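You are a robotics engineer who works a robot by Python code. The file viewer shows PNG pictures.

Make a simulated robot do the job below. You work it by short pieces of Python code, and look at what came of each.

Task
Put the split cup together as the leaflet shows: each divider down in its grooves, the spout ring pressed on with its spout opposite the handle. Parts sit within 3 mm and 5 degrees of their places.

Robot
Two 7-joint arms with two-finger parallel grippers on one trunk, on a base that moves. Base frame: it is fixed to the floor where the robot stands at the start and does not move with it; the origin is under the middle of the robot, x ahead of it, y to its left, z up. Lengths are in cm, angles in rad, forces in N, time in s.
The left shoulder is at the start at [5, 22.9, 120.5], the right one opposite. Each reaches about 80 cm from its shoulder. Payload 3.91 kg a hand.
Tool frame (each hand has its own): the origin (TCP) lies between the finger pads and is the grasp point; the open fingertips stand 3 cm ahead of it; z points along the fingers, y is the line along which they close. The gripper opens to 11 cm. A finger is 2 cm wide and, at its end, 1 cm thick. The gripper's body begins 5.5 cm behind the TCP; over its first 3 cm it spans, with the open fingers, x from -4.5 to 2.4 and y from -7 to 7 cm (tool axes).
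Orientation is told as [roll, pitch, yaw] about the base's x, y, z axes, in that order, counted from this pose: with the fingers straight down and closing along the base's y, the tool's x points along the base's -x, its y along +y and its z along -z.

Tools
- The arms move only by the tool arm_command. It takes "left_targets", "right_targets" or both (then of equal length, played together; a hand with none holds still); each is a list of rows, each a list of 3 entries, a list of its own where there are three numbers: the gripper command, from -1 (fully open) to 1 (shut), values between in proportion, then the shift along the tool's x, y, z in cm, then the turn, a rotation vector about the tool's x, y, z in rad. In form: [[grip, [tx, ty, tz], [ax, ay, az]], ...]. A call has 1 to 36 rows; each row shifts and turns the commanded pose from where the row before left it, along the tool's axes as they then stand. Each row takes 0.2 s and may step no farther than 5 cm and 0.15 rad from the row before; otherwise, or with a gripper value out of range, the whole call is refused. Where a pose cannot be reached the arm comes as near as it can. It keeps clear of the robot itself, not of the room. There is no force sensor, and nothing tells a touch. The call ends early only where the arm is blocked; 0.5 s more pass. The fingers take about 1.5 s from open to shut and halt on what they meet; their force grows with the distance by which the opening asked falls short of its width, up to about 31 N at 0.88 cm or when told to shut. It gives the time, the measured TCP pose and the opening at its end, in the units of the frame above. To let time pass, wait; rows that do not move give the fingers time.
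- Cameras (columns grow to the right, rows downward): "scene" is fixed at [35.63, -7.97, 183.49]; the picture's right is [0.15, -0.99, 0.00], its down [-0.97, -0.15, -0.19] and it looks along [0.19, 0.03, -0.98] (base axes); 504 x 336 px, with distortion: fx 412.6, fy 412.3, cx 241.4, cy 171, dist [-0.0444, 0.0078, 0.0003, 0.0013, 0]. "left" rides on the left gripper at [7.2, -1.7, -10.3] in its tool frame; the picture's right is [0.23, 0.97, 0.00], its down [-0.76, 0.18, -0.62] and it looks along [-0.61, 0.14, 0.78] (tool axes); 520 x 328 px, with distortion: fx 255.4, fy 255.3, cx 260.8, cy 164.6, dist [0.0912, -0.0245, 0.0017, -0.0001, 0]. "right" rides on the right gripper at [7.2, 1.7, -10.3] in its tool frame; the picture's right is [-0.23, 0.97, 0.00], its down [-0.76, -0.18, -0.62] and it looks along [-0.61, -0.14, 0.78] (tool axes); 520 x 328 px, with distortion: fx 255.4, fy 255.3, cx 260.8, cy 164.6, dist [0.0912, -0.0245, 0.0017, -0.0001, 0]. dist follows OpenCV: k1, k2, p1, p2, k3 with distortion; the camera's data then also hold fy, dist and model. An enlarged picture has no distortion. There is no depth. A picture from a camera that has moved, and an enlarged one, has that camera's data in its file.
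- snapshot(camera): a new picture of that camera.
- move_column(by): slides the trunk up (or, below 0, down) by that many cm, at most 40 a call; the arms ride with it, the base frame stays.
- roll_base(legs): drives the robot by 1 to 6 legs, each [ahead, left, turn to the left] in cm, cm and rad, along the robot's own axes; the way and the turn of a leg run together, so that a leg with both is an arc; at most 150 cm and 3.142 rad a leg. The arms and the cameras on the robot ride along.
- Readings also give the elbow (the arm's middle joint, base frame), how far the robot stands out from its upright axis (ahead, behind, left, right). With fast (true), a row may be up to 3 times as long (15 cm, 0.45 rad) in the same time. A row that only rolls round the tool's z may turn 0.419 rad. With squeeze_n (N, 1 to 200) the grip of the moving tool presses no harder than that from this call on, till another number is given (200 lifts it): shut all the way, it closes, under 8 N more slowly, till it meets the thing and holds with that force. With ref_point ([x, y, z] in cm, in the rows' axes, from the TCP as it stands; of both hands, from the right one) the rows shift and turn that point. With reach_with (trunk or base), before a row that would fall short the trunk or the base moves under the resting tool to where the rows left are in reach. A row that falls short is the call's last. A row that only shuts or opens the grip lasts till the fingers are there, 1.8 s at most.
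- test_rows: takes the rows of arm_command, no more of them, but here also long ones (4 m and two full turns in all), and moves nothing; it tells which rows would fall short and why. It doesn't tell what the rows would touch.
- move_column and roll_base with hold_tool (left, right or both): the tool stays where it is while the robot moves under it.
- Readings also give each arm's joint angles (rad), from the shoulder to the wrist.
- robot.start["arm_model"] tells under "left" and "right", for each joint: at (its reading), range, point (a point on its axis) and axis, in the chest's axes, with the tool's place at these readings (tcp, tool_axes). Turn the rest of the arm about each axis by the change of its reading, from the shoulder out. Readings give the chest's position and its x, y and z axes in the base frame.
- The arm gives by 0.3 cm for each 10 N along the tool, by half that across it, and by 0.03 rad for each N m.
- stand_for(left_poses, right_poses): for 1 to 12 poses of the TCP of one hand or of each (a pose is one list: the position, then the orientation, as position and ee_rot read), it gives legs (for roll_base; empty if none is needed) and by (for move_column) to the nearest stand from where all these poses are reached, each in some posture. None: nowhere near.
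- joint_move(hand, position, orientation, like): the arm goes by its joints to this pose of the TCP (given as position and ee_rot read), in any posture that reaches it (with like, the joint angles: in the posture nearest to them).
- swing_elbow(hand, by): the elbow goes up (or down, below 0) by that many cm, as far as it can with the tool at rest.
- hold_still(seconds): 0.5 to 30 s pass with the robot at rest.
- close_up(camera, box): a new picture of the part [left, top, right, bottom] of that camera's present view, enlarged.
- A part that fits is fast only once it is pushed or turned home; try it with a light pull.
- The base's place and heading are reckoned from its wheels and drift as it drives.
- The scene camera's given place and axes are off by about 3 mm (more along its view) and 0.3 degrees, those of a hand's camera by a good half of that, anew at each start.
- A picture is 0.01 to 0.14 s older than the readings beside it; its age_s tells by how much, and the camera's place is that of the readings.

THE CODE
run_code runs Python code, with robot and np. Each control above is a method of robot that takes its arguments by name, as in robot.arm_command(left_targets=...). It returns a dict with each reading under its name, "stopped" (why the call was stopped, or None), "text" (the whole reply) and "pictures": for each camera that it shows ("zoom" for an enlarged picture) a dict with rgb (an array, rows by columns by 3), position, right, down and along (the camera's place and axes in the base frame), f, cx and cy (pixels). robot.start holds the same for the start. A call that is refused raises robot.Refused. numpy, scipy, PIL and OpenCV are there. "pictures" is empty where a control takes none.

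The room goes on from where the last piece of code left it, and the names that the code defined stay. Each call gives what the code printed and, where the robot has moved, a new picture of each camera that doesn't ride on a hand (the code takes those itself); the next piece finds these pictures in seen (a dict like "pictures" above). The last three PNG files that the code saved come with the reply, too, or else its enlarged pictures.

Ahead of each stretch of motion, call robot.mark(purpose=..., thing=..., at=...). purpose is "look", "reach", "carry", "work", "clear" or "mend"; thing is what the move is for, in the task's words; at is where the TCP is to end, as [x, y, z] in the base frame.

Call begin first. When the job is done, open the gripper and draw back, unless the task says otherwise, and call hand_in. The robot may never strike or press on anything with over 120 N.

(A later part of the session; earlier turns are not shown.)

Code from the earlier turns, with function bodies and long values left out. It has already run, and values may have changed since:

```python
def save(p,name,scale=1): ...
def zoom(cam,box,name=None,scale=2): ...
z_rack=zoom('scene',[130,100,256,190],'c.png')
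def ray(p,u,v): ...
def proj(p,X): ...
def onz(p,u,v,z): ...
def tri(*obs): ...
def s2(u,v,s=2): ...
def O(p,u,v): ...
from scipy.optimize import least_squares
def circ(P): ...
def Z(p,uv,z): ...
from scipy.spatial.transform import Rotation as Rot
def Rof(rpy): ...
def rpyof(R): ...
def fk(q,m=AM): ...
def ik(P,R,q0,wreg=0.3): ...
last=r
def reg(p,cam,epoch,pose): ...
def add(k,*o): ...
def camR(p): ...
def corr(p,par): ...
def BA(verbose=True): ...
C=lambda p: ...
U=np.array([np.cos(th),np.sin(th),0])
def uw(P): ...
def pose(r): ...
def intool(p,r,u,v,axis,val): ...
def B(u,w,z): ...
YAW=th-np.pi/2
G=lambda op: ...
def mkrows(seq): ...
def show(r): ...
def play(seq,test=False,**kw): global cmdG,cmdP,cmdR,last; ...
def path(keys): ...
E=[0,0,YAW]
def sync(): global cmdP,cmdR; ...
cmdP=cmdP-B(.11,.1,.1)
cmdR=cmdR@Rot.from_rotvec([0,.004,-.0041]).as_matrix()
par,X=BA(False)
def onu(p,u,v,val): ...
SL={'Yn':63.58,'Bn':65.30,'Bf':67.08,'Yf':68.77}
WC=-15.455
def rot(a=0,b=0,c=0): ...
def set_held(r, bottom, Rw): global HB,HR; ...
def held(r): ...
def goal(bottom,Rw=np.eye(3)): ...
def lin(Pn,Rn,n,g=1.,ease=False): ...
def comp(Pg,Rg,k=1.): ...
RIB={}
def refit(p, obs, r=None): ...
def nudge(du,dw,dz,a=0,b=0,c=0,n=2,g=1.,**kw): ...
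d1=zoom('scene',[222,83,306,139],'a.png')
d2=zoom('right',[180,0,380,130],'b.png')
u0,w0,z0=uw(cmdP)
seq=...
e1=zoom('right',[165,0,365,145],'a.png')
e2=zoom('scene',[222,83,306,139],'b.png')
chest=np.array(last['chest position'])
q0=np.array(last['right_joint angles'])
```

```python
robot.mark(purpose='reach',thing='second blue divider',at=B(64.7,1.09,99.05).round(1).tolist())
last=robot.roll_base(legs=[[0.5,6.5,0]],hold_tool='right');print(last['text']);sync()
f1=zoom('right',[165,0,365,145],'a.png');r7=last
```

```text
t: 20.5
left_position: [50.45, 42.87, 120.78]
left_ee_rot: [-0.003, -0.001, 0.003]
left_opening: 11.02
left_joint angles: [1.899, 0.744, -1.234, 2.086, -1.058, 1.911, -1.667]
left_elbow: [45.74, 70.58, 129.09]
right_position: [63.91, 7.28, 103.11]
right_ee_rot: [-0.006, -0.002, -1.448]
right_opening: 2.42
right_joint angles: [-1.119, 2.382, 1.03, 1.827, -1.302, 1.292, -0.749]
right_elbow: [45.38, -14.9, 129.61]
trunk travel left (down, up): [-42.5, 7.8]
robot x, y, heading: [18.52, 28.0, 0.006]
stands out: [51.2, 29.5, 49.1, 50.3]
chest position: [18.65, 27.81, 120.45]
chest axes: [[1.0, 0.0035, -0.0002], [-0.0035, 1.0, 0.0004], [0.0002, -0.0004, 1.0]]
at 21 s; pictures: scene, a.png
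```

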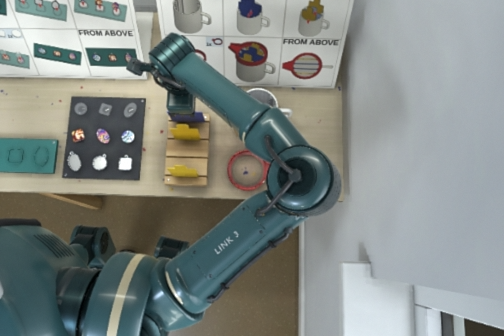

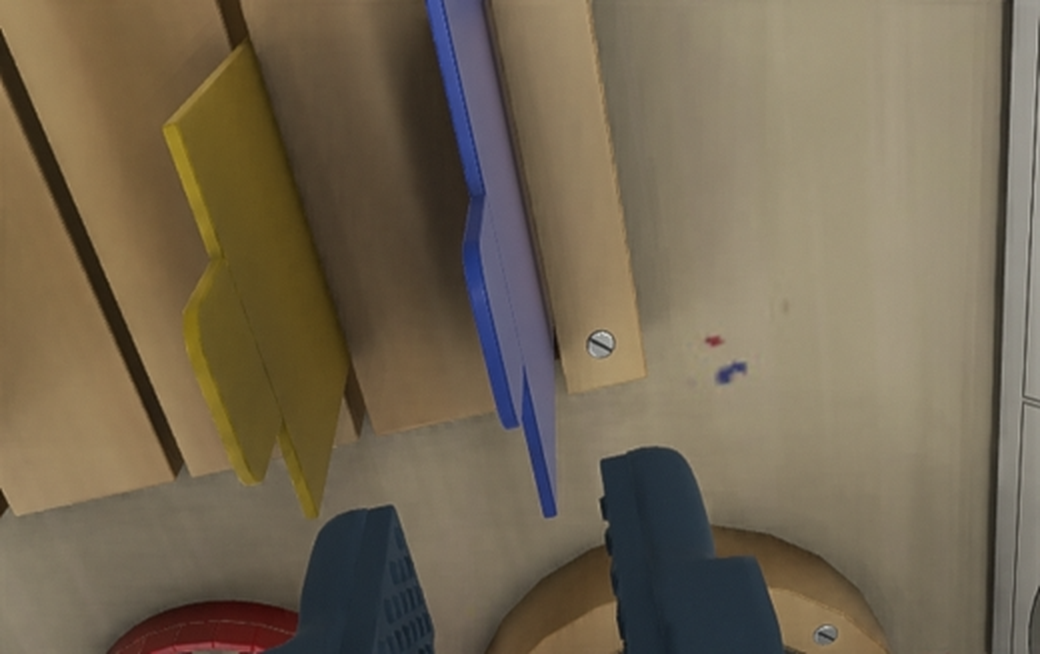

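```python
reg(f1,'right',1,None)
sc2=onz(C(e1),*s2(596,355),87.8);print('screw2',uw(sc2),uw(onz(C(z_rack),*s2(596,128),87.8)))
def drift(p,obs):
    q0=C(p)
    def ap(x):
        q=dict(q0);Re=Rot.from_rotvec(x[3:]).as_matrix();R=Re@camR(q);q.update(position=q['position']+x[:3],right=R[:,0],down=R[:,1],along=R[:,2]);return q
    f=lambda x:np.r_[x/[1,1,.06,.002,.002,.005],np.concatenate([(proj(ap(x),P)[0]-s2(*uv))/.8 for P,uv in obs])]
    s=least_squares(f,np.zeros(6));print('true minus read: uwz',uw(s.x[:3]),'rot',s.x[3:].round(4),'res',s.fun[6:].round(1));return s.x
sc2=onz(C(z_rack),*s2(596,128),87.8)
x=drift(e1,[(X['Y2 shoulder L'],(168,149)),(X['Y2 shoulder R'],(308,531)),(X['B2 shoulder R'],(545,529)),(X['red4'],(709,350)),(X['screw3'],(820,642)),(sc2,(596,355))])
x=drift(f1,[(X['Y2 shoulder L'],(170,126)),(X['Y2 shoulder R'],(310,516)),(X['B2 shoulder R'],(549,516)),(X['red4'],(714,341)),(X['screw3'],(825,635)),(sc2,(600,344))])
P,R=pose(last);print('cam in tool',R.T@(f1['position']-P),uw(P))
```

```text
screw2 [66.   -3.01 87.8 ] [65.78 -2.96 87.8 ]
true minus read: uwz [-0.11  0.12 -0.  ] rot [-0.0014  0.0011 -0.0022] res [-0.1 -1.1  1.1  0.2 -0.   0.  -0.4  0.9  0.7 -0.8 -1.5  1.2]
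true minus read: uwz [ 0.02  0.08 -0.02] rot [-0.0004  0.002  -0.0013] res [-0.  -0.9  1.1  0.8  0.4 -0.3 -0.7  0.4  0.2 -0.8 -1.4  0.9]
cam in tool [  7.17474488   1.64203063 -10.36440887] [ 64.32  -0.68 103.11]
at 21 s; pictures: none, as the robot has not moved
```

```python
cmdG=G(2.4)
play(path([(2,2.4,B(64.68,0.9,101.6),E),(5,2.4,B(64.7,1.05,99.0),E)]))
g1=zoom('right',[165,0,365,145],'a.png');reg(g1,'right',1,None)
print(uw(onz(C(g1),*s2(600,344),87.8)))
```

```text
t 22.0 stopped None uwz [64.63  1.04 98.97] cmd [64.7   1.05 99.  ] rot err [-0.007  -0.      0.0021] rpy [0.007, 0.0, -1.449] open 2.42 q [-1.157, 2.464, 0.937, 1.819, -1.333, 1.15, -0.702] elbow [47.04, -12.83, 129.62] chest [18.47, 27.97, 120.54]
[66.32  0.15 87.8 ]
at 22 s; pictures: scene, a.png
```

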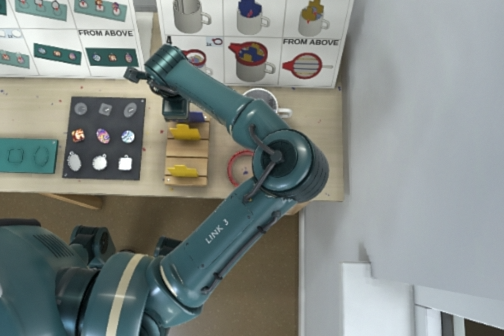

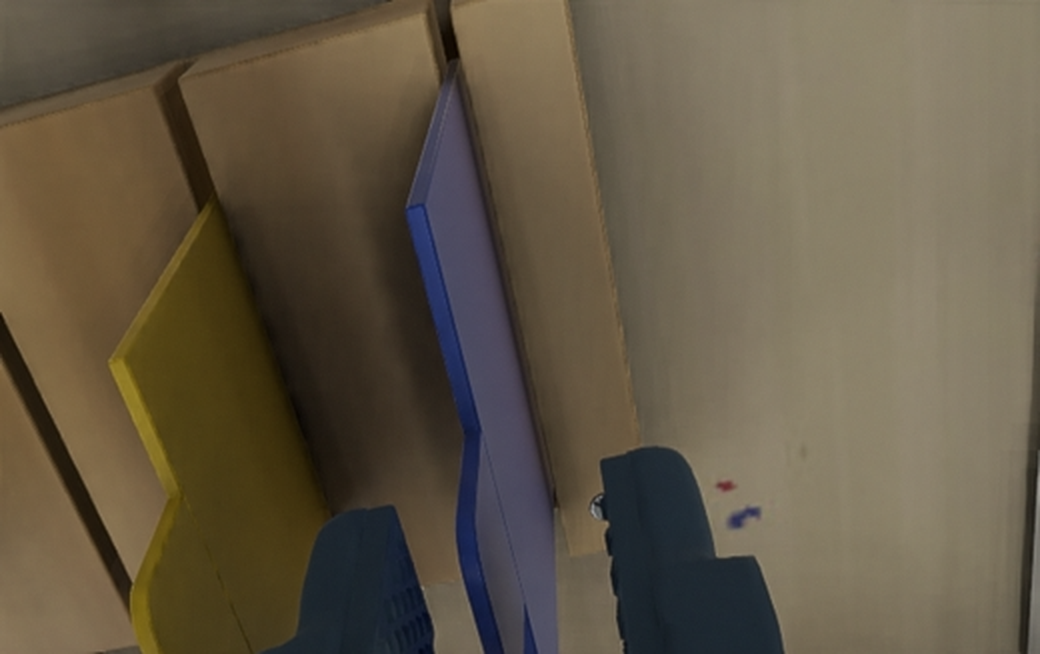

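```python
play([(1.0,cmdP,cmdR)])
robot.mark(purpose='carry',thing='second blue divider',at=B(SL['Bf'],WC,98.8).round(1).tolist())
E2=[0,.008,YAW]
seq=path([(1,0,B(64.7,1.05,99.6),E),(3,0,B(64.7,1.05,103.5),E),(6,0,B(66.5,-2.5,109.6),E),(9,0,B(67.05,-11,110.2),E2),(12,0,B(SL['Bf'],WC-.1,109.2),E2)])
play(seq)
def look(hb=[222,0,308,54]):
    global d1,d2,d3
    d1=zoom('scene',[222,83,306,139],'a.png');reg(d1,'scene',0,None)
    d2=zoom('right',hb,'b.png');reg(d2,'right',1,None)
    d3=zoom('right',[190,0,350,112],'c.png');reg(d3,'right',1,None)
look([205,0,291,54])
```

```text
t 22.7 stopped None uwz [64.61  1.02 98.97] cmd [64.7   1.05 99.  ] rot err [-0.007  -0.      0.0021] rpy [0.007, 0.0, -1.449] open 0.12 q [-1.157, 2.464, 0.937, 1.819, -1.332, 1.15, -0.702] elbow [47.04, -12.83, 129.62] chest [18.47, 27.96, 120.54]
t 25.5 stopped None uwz [ 67.   -15.59 109.12] cmd [ 67.08 -15.55 109.2 ] rot err [-0.005   0.003   0.0001] rpy [0.005, 0.011, -1.447] open 0.12 q [-0.906, 2.241, 0.822, 1.518, -1.154, 1.401, -1.26] elbow [40.54, -18.33, 132.24] chest [18.61, 27.91, 120.7]
at 26 s; pictures: scene, a.png, b.png, c.png
```

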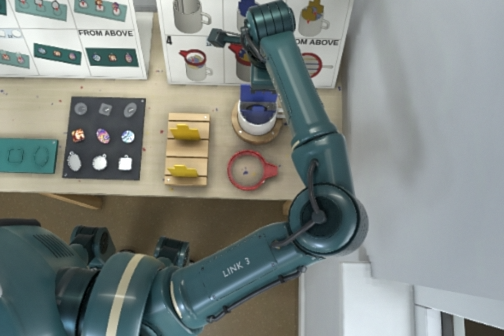

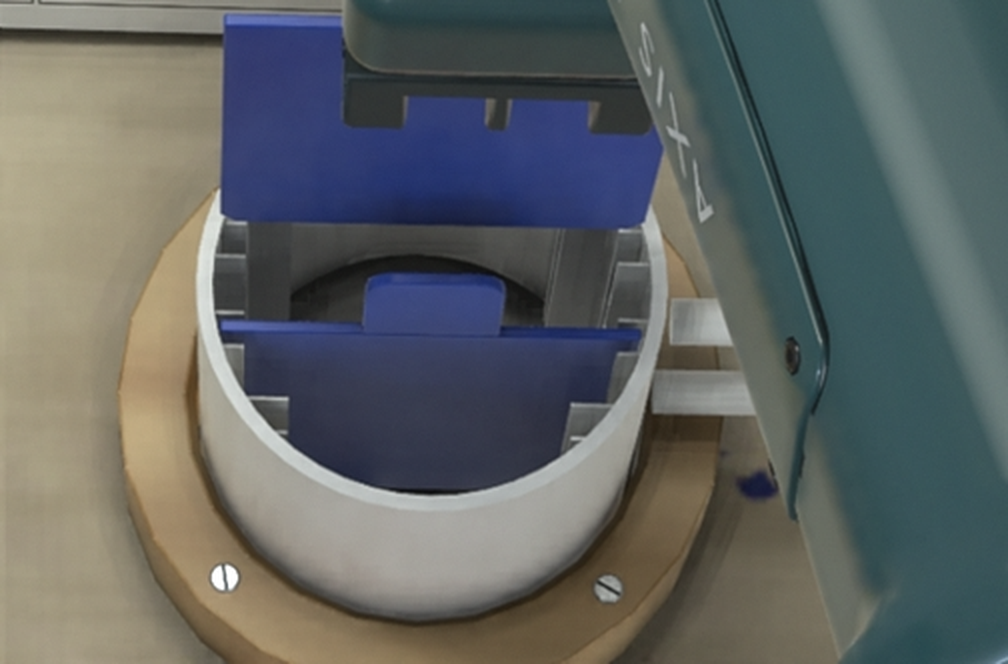

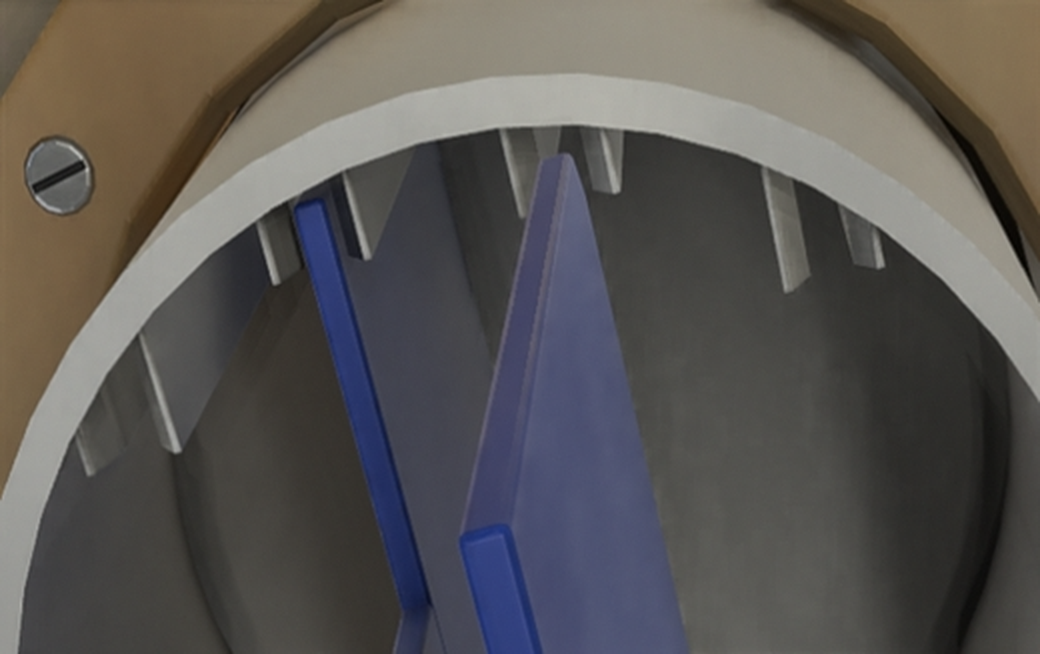

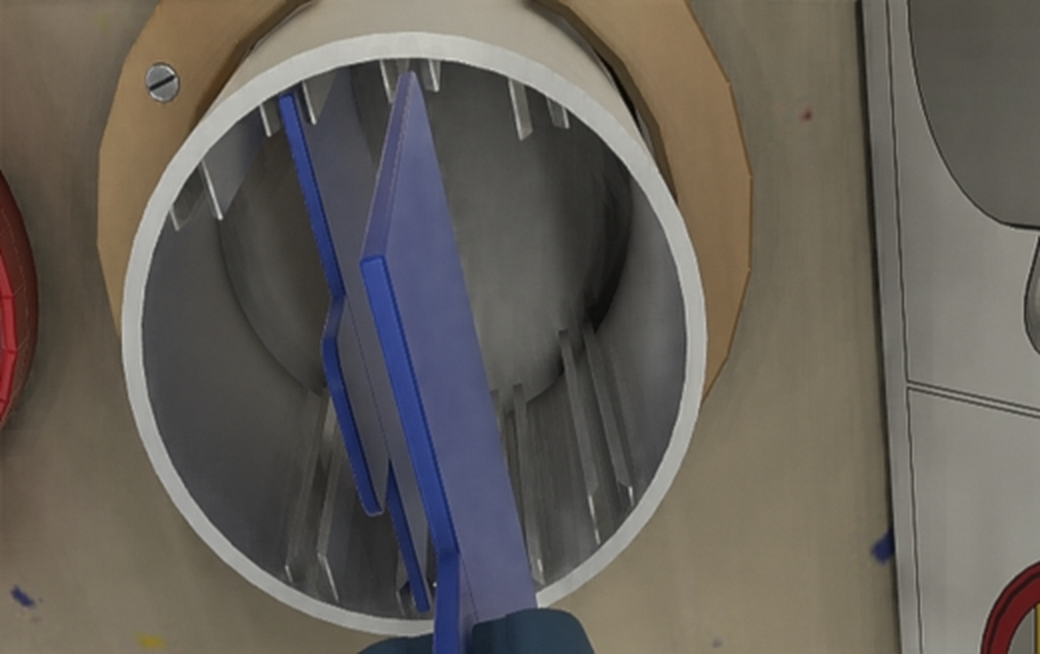

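```python
RIB0={k:v.copy() for k,v in RIB.items()};CC0=B(66.18,WC,94.79)
def cupfit(p,obs):
    global RIB,CC,CY
    def ap(x,P): return rot(0,0,x[2])@(P-CC0)+CC0+B(x[0],x[1],0)
    f=lambda x:np.r_[x[2]/.03,np.concatenate([proj(C(p),ap(x,RIB0[k]))[0]-s2(*uv) for k,uv in obs])]
    s=least_squares(f,np.zeros(3));x=s.x;print('cup shift',x.round(3),'res',s.fun[1:].round(1))
    RIB={k:ap(x,v) for k,v in RIB0.items()};CC=ap(x,CC0);CY=x[2]-.0035
def slot(i): return (RIB['L%d'%i]+RIB['L%d'%(i+1)]+RIB['R%d'%i]+RIB['R%d'%(i+1)])/4
cupfit(d1,[('L2',(246,222)),('L3',(245,256)),('L5',(243,345)),('L6',(288,398)),('R6',(570,403)),('R3',(616,263)),('R2',(617,230)),('R4',(616,319))])
F=refit(d2,[('L0',(882,268)),('L1',(787,292)),('L2',(618,192)),('L3',(521,217)),('L4',(368,260)),('L5',(276,285)),('L6',(177,452)),(d3,'R0',(629,487)),(d3,'R1',(587,496)),(d3,'R6',(318,555))])
bl,e=tri(O(F(d2),556,155),O(C(d1),223,214));sl,e2=tri(O(F(d2),485,531),O(C(d1),225,16));print('bl',uw(bl),e,'sl',uw(sl),e2)
print([uw(onu(C(d1),*uv,bl@U-.1)) for uv in [(223,219),(642,229),(224,20)]])
print('edge',uw(Z(F(d3),[(417,74),(535,607)],bl[2])),'slot',uw(slot(2)),CY)
```

```text
cup shift [-0.075  0.066  0.008] res [-0.5  0.1 -0.3 -0.  -0.  -0.2 -0.  -0.2  0.2  0.2  0.4  0.2 -0.1 -0.2
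  0.3  0.1]
fit [-0.5  0.7  0.   0.3  0.5  1.6] res [-1.2 -0.8 -1.  -0.2 -0.7 -0.1  0.4  0.3 -0.2 -0.3  0.8 -0.6  0.1  0.3
  0.2  0.5  0.7  0.7  3.   1.8]
bl [ 67.05 -11.38  95.92] [0.02, 0.02] sl [ 66.98 -11.44 105.52] [0.0, 0.0]
[array([ 66.95, -11.4 ,  95.95]), array([ 66.95, -19.34,  95.96]), array([ 66.95, -11.42, 105.44])]
edge [[ 67.16 -11.41  95.92]
 [ 67.2  -19.23  95.92]] slot [ 67.01 -15.38  94.79] 0.0042885667626584665
at 26 s; pictures: none, as the robot has not moved
```

```python
set_held(last,B(67.07,-15.37,95.93),rot(.004,-.007,.001))
nudge(-.05,-.02,-1.5,a=-.002,b=.004,n=4);print(held(last))
look([205,0,291,54])
```

```text
t 26.7 stopped None uwz [ 67.06 -15.43 107.59] cmd [ 67.08 -15.55 107.7 ] rot err [-0.002   0.002   0.0001] rpy [-0.002, 0.008, -1.447] open 0.12 q [-0.932, 2.246, 0.812, 1.522, -1.159, 1.374, -1.257] elbow [40.92, -18.29, 131.59] chest [18.63, 27.92, 120.7]
(array([ 67.04, -15.25,  94.4 ]), array([0.001 , 0.    , 0.0011]))
at 27 s; pictures: scene, a.png, b.png, c.png
```

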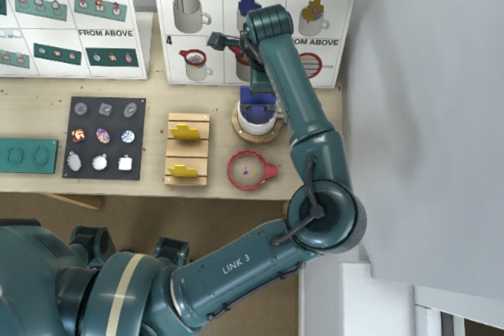

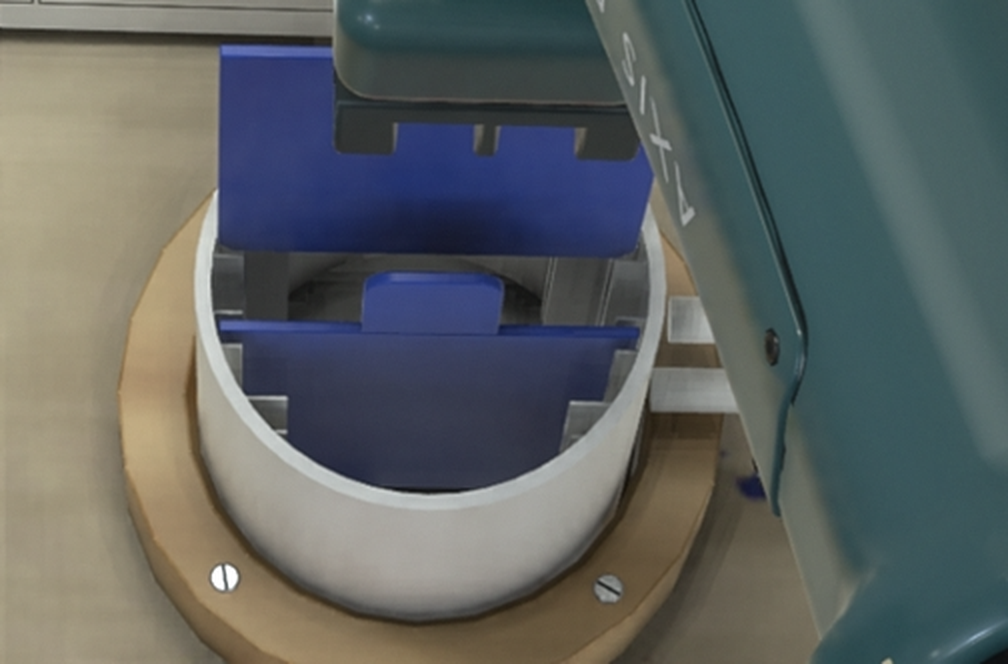

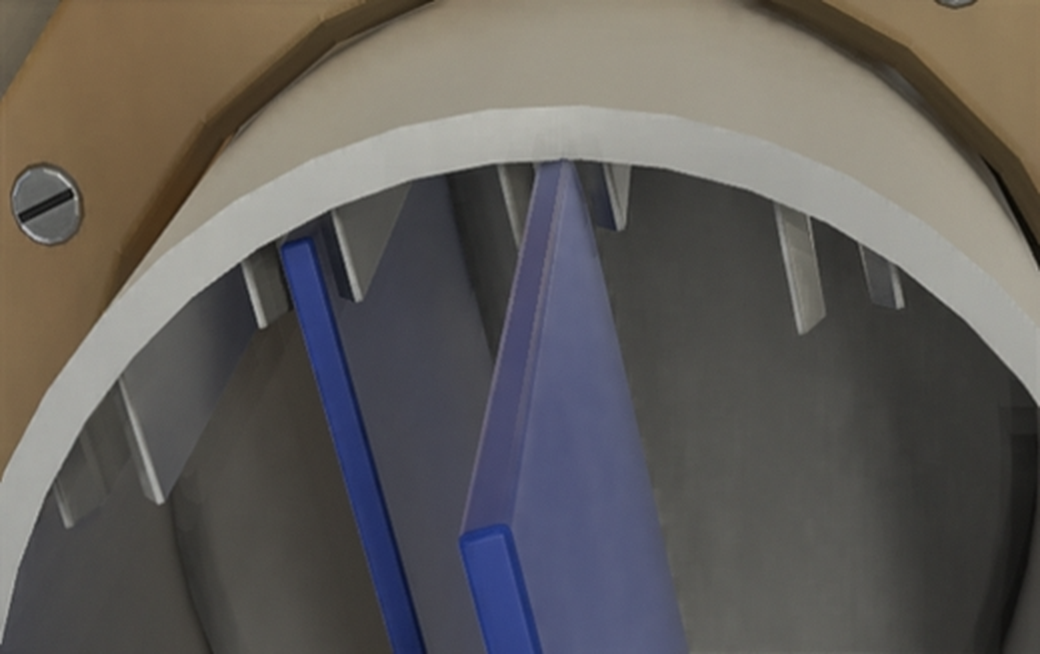

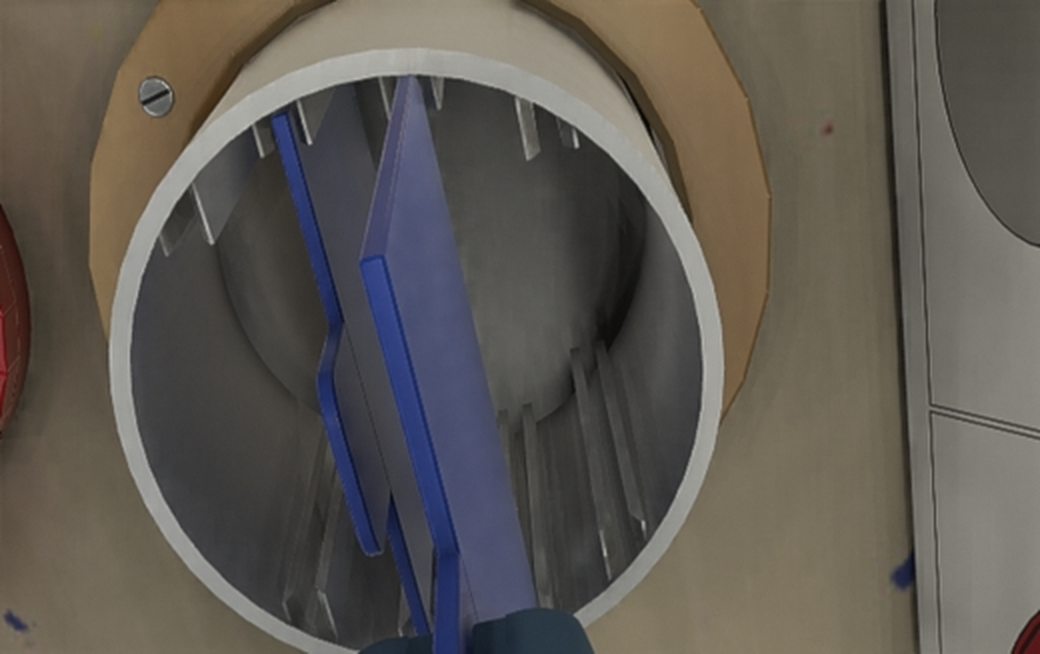

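```python
play(lin(cmdP+B(0,-.06,-9.5),cmdR,9,ease=True));print(held(last))
look([205,0,291,54])
```

```text
t 28.8 stopped None uwz [ 66.98 -15.56  98.52] cmd [ 67.08 -15.61  98.2 ] rot err [-0.004  -0.002   0.0001] rpy [0.0, 0.004, -1.447] open 0.12 q [-1.031, 2.307, 0.635, 1.538, -1.15, 1.101, -1.26] elbow [43.15, -16.89, 130.43] chest [18.58, 28.08, 120.71]
(array([ 66.99, -15.43,  85.33]), array([-0.003 , -0.002 ,  0.0011]))
at 29 s; pictures: scene, a.png, b.png, c.png
```

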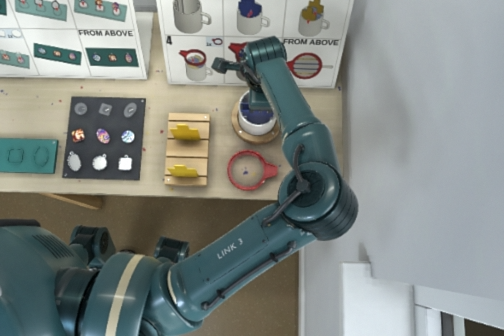

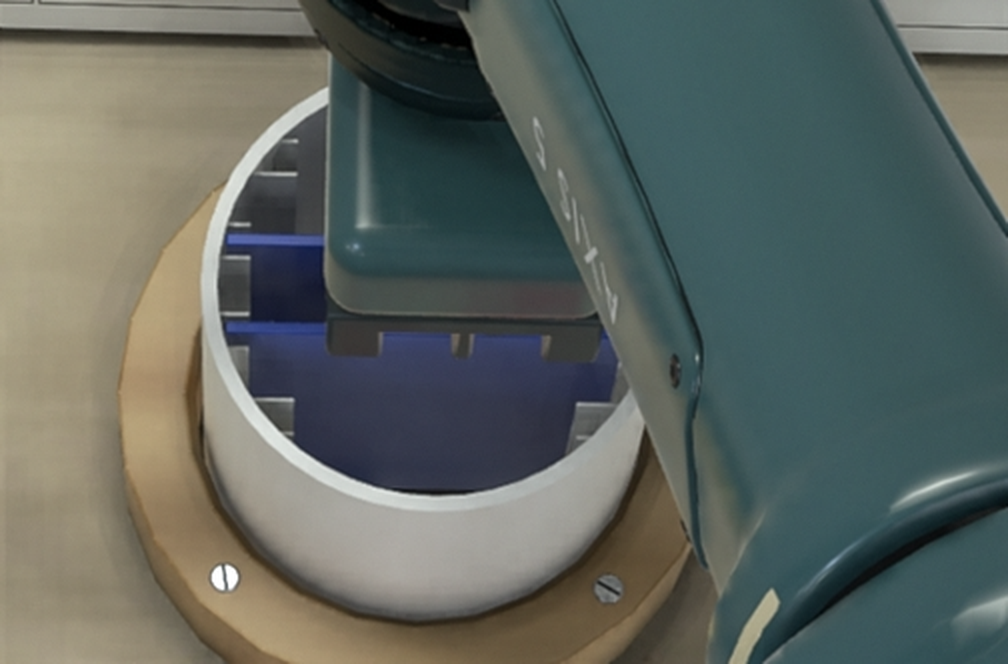

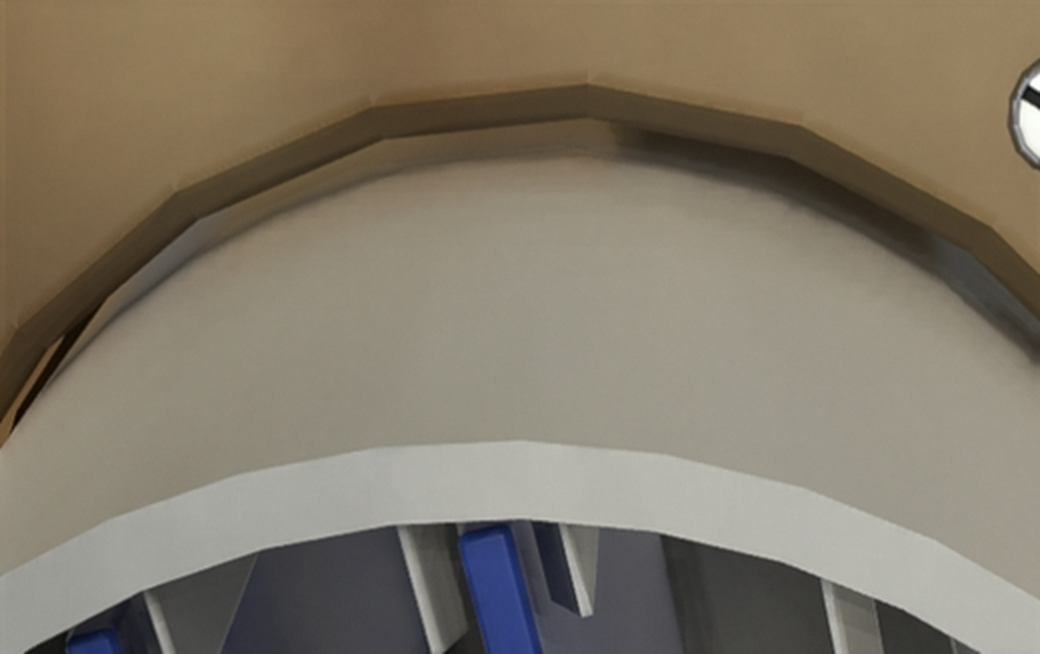

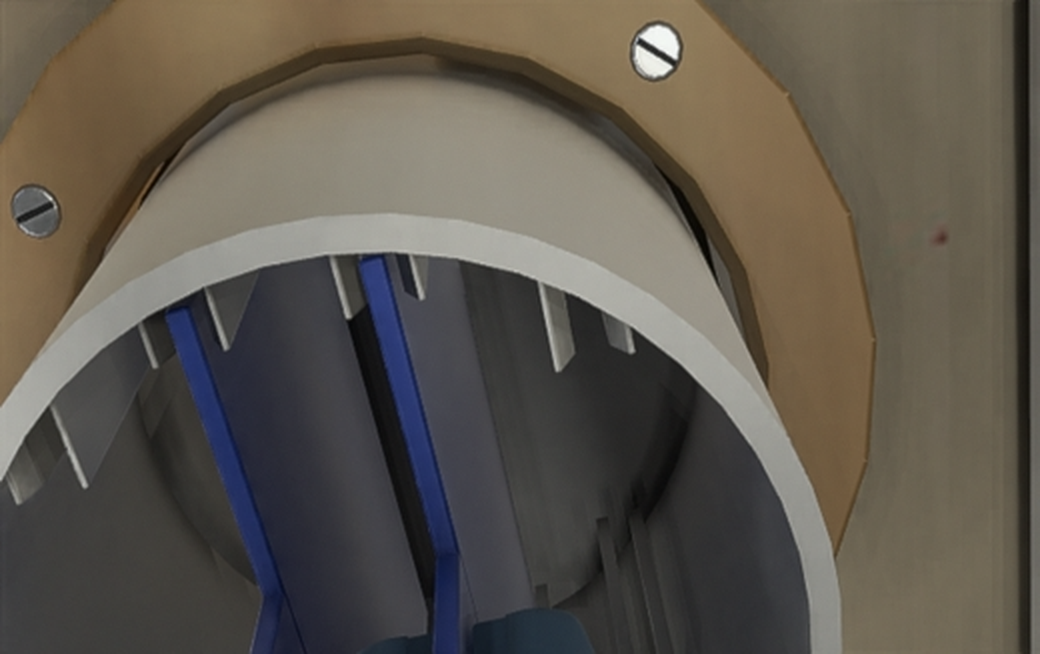

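```python
robot.mark(purpose='clear',thing='second blue divider',at=(cmdP+B(0,0,4)).round(1).tolist())
play([(G(.6),cmdP,cmdR)])
u0,w0,z0=uw(cmdP)
robot.mark(purpose='reach',thing='first yellow divider',at=B(60.25,1.05,99.0).round(1).tolist())
seq=path([(1,.6,B(u0,w0,99.6),rpyof(cmdR)),(2,.6,B(u0,w0,102.0),rpyof(cmdR)),(5,2.4,B(63,-7,104),E),(8,2.4,B(60.35,0.8,102.4),E),(11,2.4,B(60.27,1.05,99.0),E)])
play(seq)
g1=zoom('right',[165,0,365,145],'a.png');reg(g1,'right',1,None)
```

```text
t 29.7 stopped None uwz [ 67.07 -15.63  98.24] cmd [ 67.08 -15.61  98.2 ] rot err [-0.004  -0.004   0.0001] rpy [0.0, 0.002, -1.447] open 0.66 q [-1.035, 2.306, 0.634, 1.539, -1.155, 1.094, -1.26] elbow [43.24, -17.18, 130.15] chest [18.55, 28.02, 120.43]
t 32.3 stopped None uwz [60.3   1.29 98.96] cmd [60.27  1.05 99.  ] rot err [-0.001   0.002   0.0001] rpy [0.001, 0.002, -1.447] open 2.47 q [-0.974, 2.487, 0.726, 2.002, -1.279, 0.997, -0.634] elbow [45.74, -12.86, 133.92] chest [18.55, 28.0, 120.66]
at 32 s; pictures: scene, a.png
```

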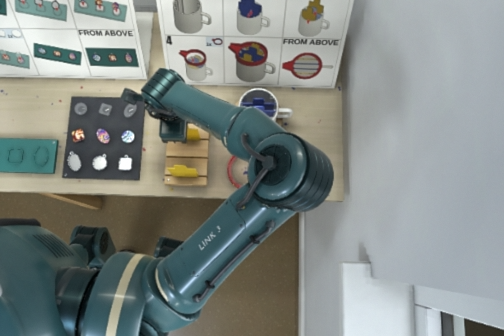

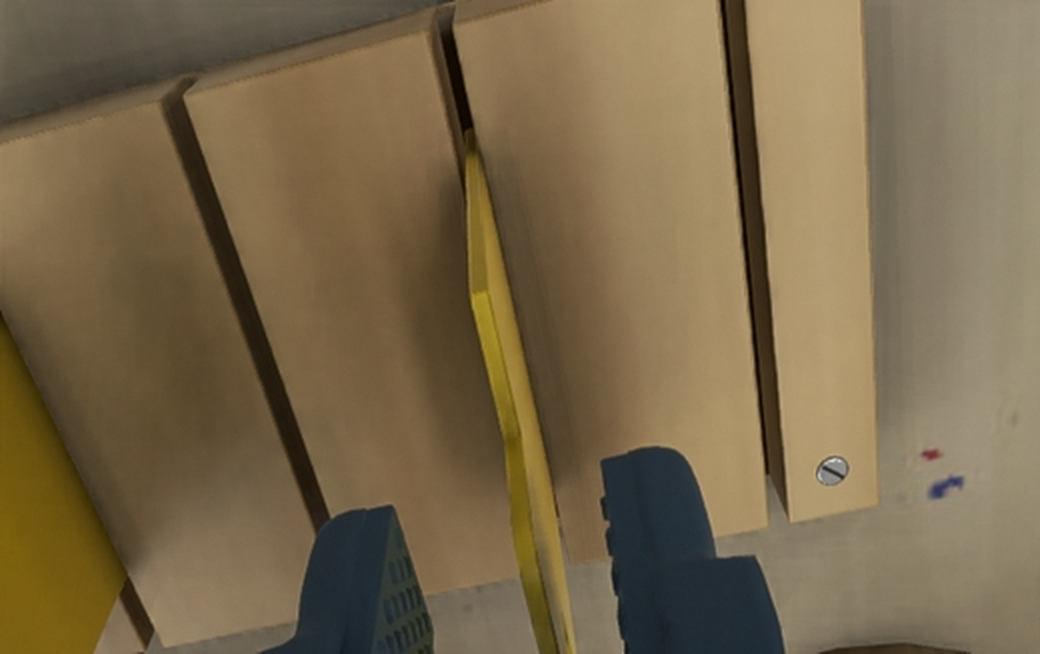

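```python
play([(1.0,cmdP,cmdR)])
robot.mark(purpose='carry',thing='first yellow divider',at=B(68.7,WC,98.6).round(1).tolist())
E2=[0,.006,YAW]
seq=path([(1,0,B(60.27,1.1,99.6),E),(3,0,B(60.27,1.1,103.5),E),(6,0,B(65,-1.8,109.4),E),(9,0,B(68.6,-9.5,110.2),E2),(12,0,B(68.72,WC+.05,109.15),E2)])
play(seq)
look([190,0,300,70])
```

```text
t 33.1 stopped None uwz [60.32  1.28 98.97] cmd [60.27  1.05 99.  ] rot err [-0.005   0.003  -0.0009] rpy [0.005, 0.003, -1.446] open 0.11 q [-0.972, 2.487, 0.726, 2.004, -1.283, 0.993, -0.63] elbow [45.74, -12.86, 133.92] chest [18.55, 27.99, 120.66]
t 36.0 stopped None uwz [ 68.67 -15.21 109.15] cmd [ 68.72 -15.4  109.15] rot err [-0.002  -0.001  -0.0019] rpy [0.002, 0.005, -1.445] open 0.11 q [-0.908, 2.318, 0.778, 1.44, -1.096, 1.379, -1.299] elbow [41.98, -16.74, 132.86] chest [18.61, 27.95, 120.47]
at 36 s; pictures: scene, a.png, b.png, c.png
```

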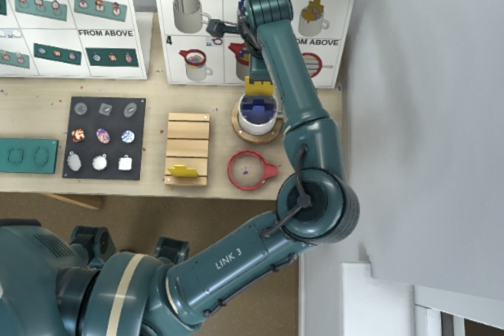

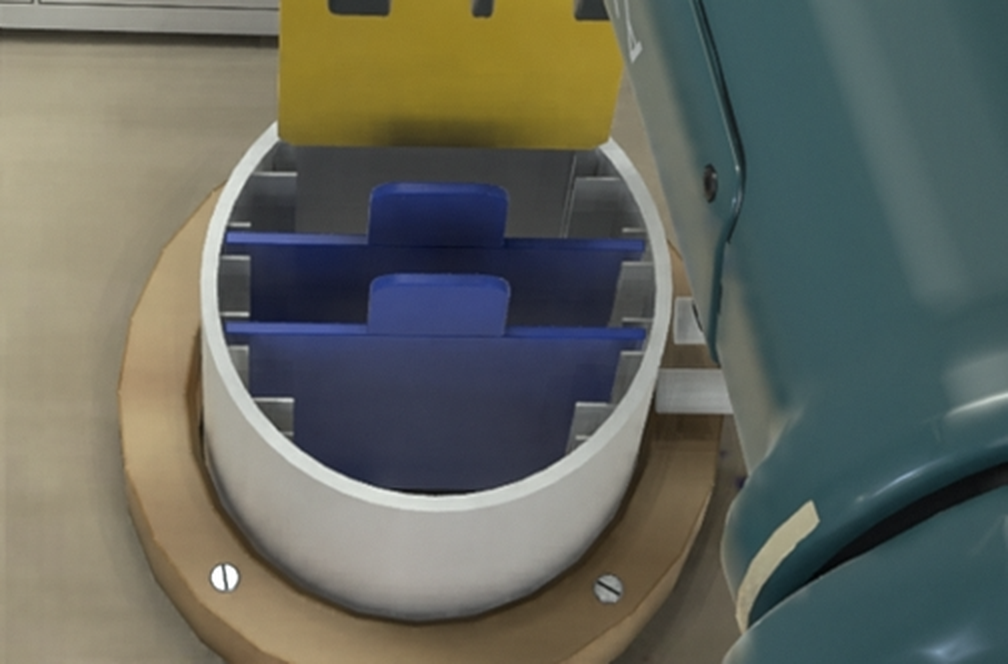

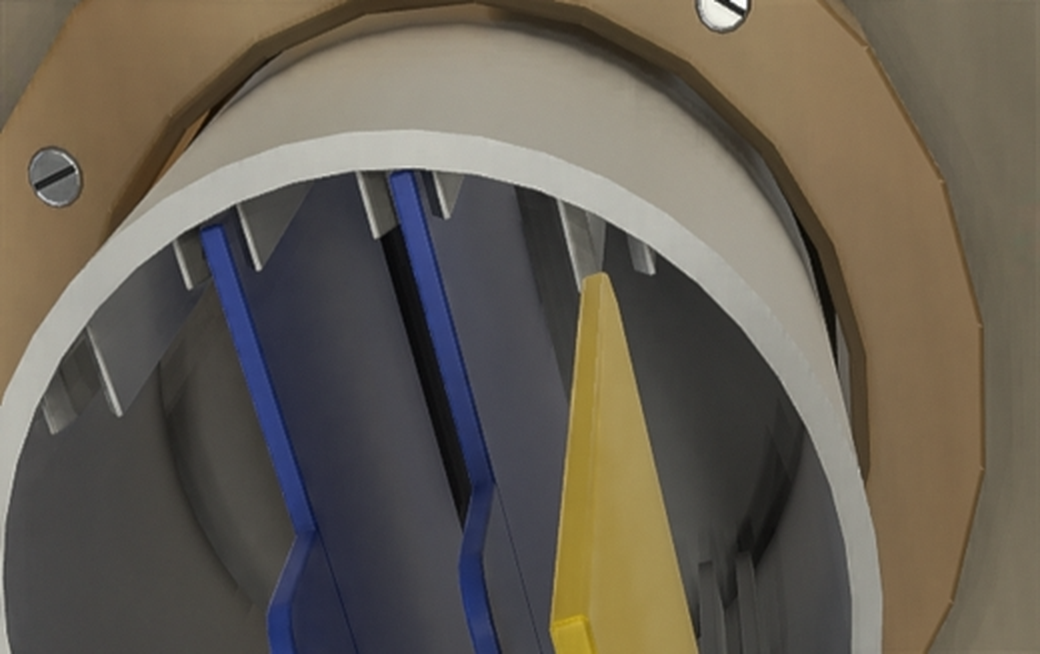

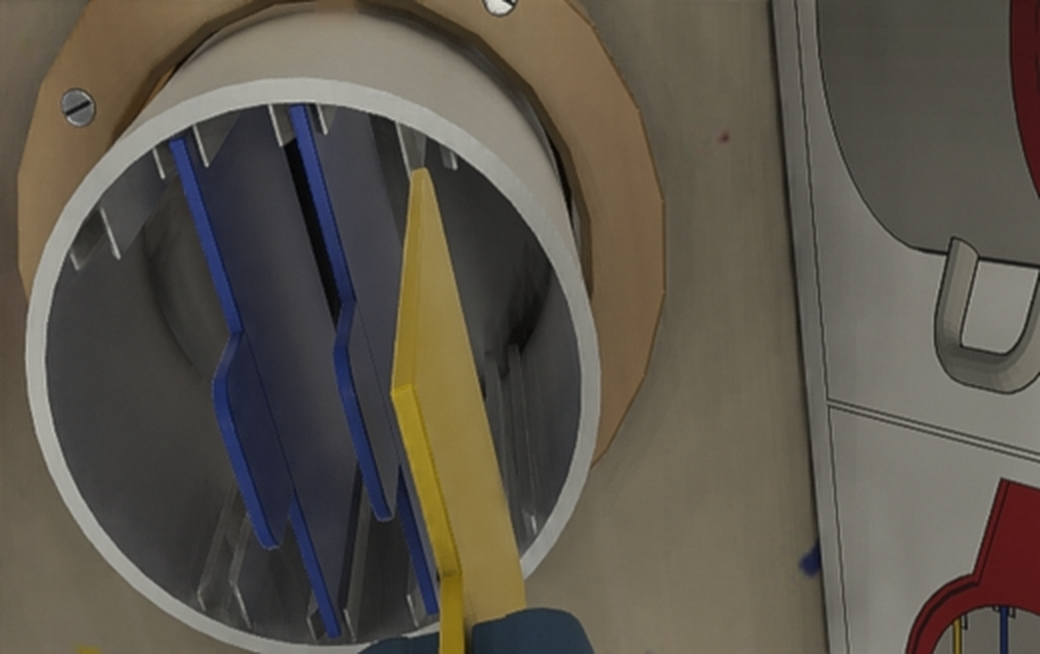

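```python
cupfit(d1,[('L1',(297,173)),('L2',(251,225)),('L3',(250,257)),('L4',(249,313)),('L5',(249,347)),('L6',(293,400)),('R6',(576,403)),('R3',(621,262)),('R2',(622,230)),('R4',(621,319)),('R1',(577,177))])
F=refit(d2,[('L0',(653,274)),('L2',(447,217)),('L3',(376,237)),('L4',(259,269)),('L5',(190,289)),('L6',(120,415)),(d3,'R0',(533,517)),(d3,'R6',(231,583)),(d3,'R3',(410,593))])
d4=zoom('scene',[222,62,306,118],'a.png');reg(d4,'scene',0,None)
bl,e=tri(O(F(d2),594,275),O(C(d1),279,138));print('bl',uw(bl),e)
print([uw(onu(C(d1),*uv,bl@U-.1)) for uv in [(279,143),(606,149),(280,0),(622,64)]])
print('edge',uw(Z(F(d3),[(430,172),(525,607)],bl[2])),'slot',uw(slot(0)),CY)
print('sl',uw(onz(F(d2),*s2(570,620),bl[2]+9.6)))
```

```text
cup shift [-0.082 -0.037  0.013] res [-0.4  0.7 -0.5 -0.7 -0.2  0.2  0.   0.  -0.2 -0.5  0.5 -0.6  0.3  0.
  0.5  0.5 -0.1 -0.4  0.6 -0.2 -0.5  0.8]
fit [ 0.6  0.3 -0.5  0.2 -0.5  0.6] res [-1.  -1.   0.2  0.1 -0.1  0.   0.2  0.2  0.7 -0.4  0.2  0.2 -0.7 -0.8
  2.1  1.1 -1.3  1. ]
bl [ 68.57 -12.43  96.03] [0.01, 0.01]
[array([ 68.47, -12.43,  96.01]), array([ 68.47, -18.63,  96.11]), array([ 68.47, -12.37, 102.78]), array([ 68.47, -18.6 , 100.26])]
edge [[ 68.71 -12.51  96.03]
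 [ 68.7  -19.15  96.03]] slot [ 68.69 -15.46  94.79] 0.009589693775043373
sl [ 68.65 -12.36 105.63]
at 36 s; pictures: a.png
```

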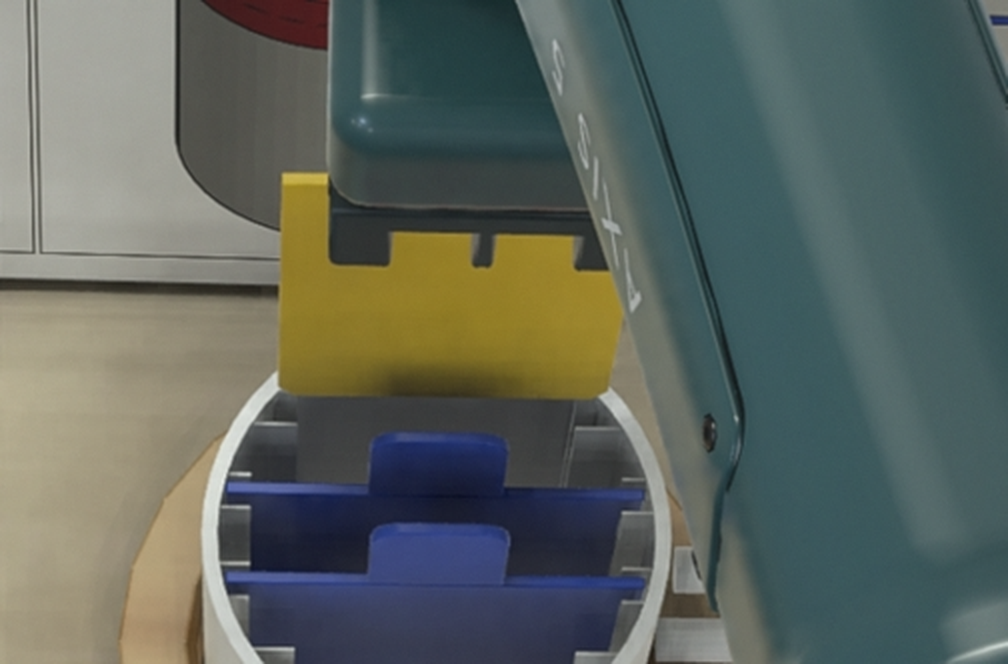

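```python
set_held(last,B(68.58,-15.53,96.0),rot(-.008,.008,-.009))
nudge(.09,.06,-1.6,a=.005,b=-.005,c=.007,n=4);print(held(last))
look([190,0,300,70])
```

```text
t 37.3 stopped None uwz [ 68.67 -15.23 107.65] cmd [ 68.74 -15.41 107.55] rot err [-0.004  -0.002   0.0022] rpy [0.009, 0.009, -1.442] open 0.11 q [-0.932, 2.311, 0.77, 1.456, -1.105, 1.335, -1.297] elbow [42.24, -16.64, 132.52] chest [18.59, 27.95, 120.47]
(array([ 68.68, -15.49,  94.5 ]), array([-0.004 ,  0.001 , -0.0061]))
at 37 s; pictures: scene, a.png, b.png, c.png
```

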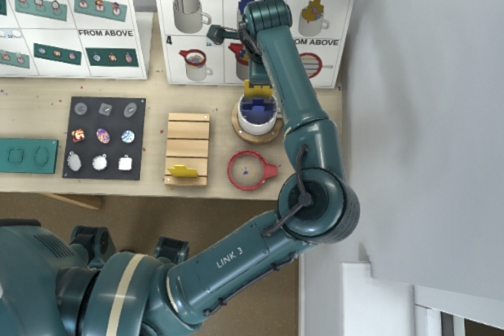

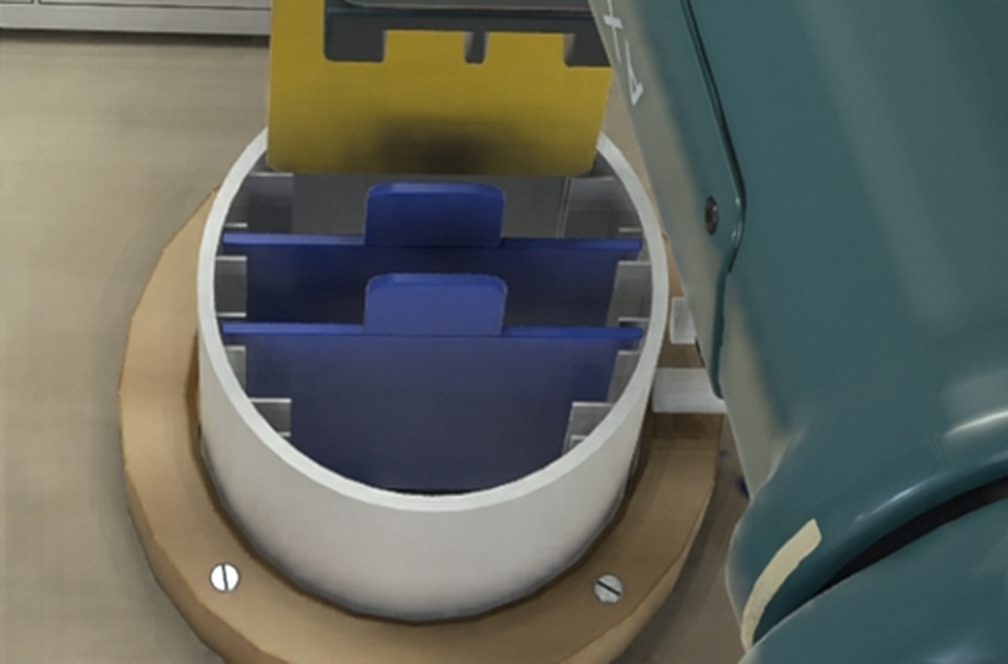

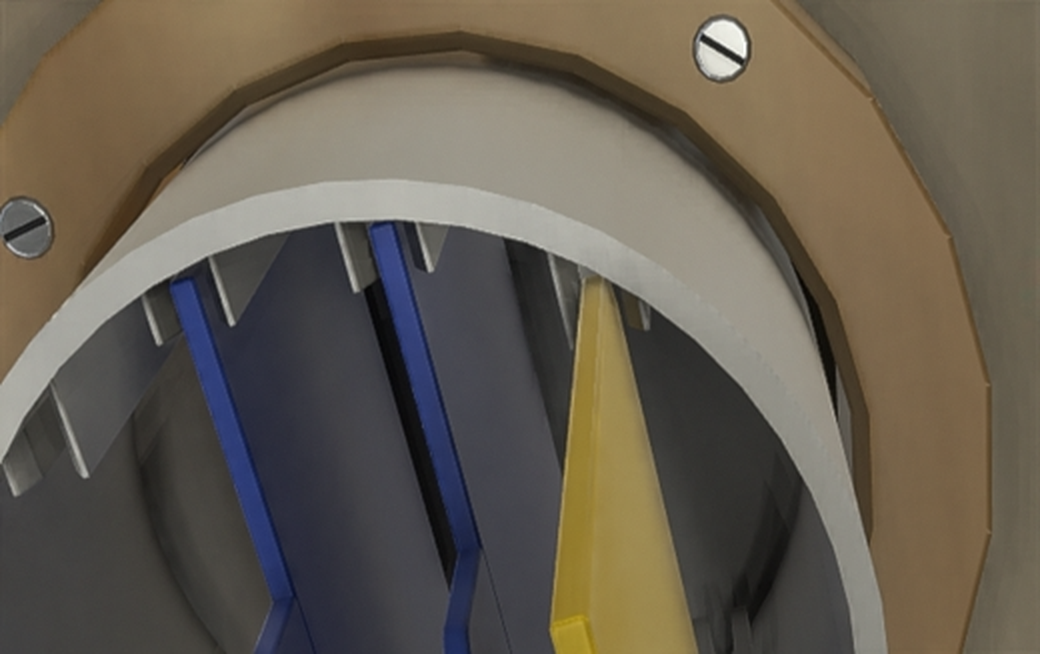

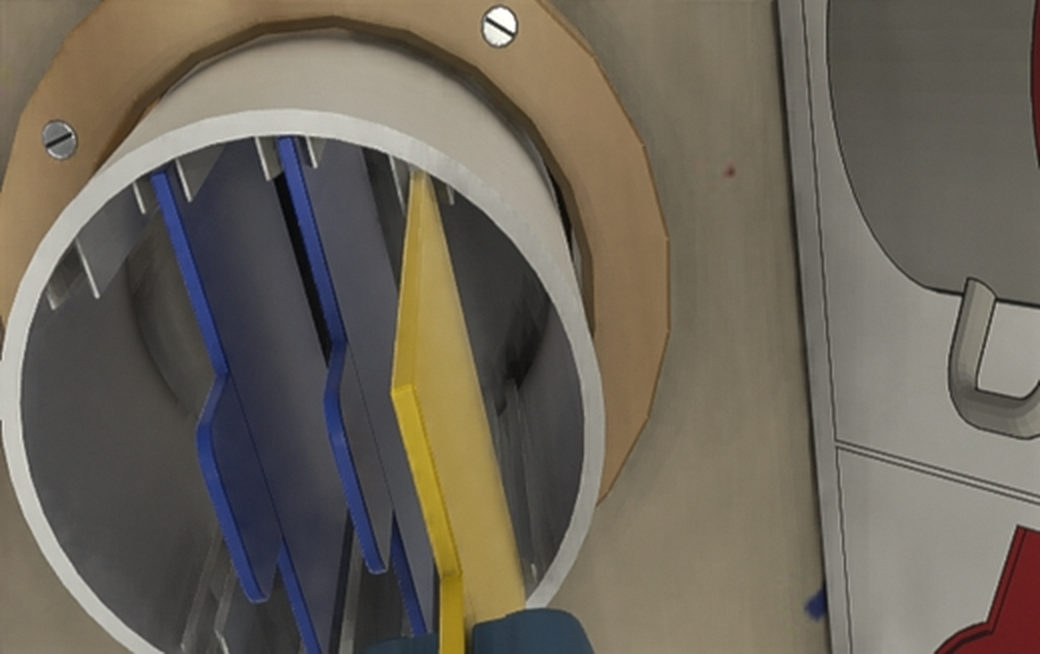

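```python
play(lin(cmdP+B(0,-.06,-9.4),cmdR,9,ease=True));print(held(last))
look([150,30,330,140])
```

```text
t 39.3 stopped None uwz [ 68.77 -15.28  98.64] cmd [ 68.74 -15.47  98.15] rot err [-0.003  -0.004   0.0001] rpy [0.008, 0.007, -1.44] open 0.11 q [-1.084, 2.339, 0.686, 1.464, -1.136, 1.114, -1.288] elbow [44.26, -16.34, 129.75] chest [18.4, 28.05, 120.61]
(array([ 68.76, -15.57,  85.49]), array([-0.006 ,  0.002 , -0.0041]))
at 39 s; pictures: scene, a.png, b.png, c.png
```

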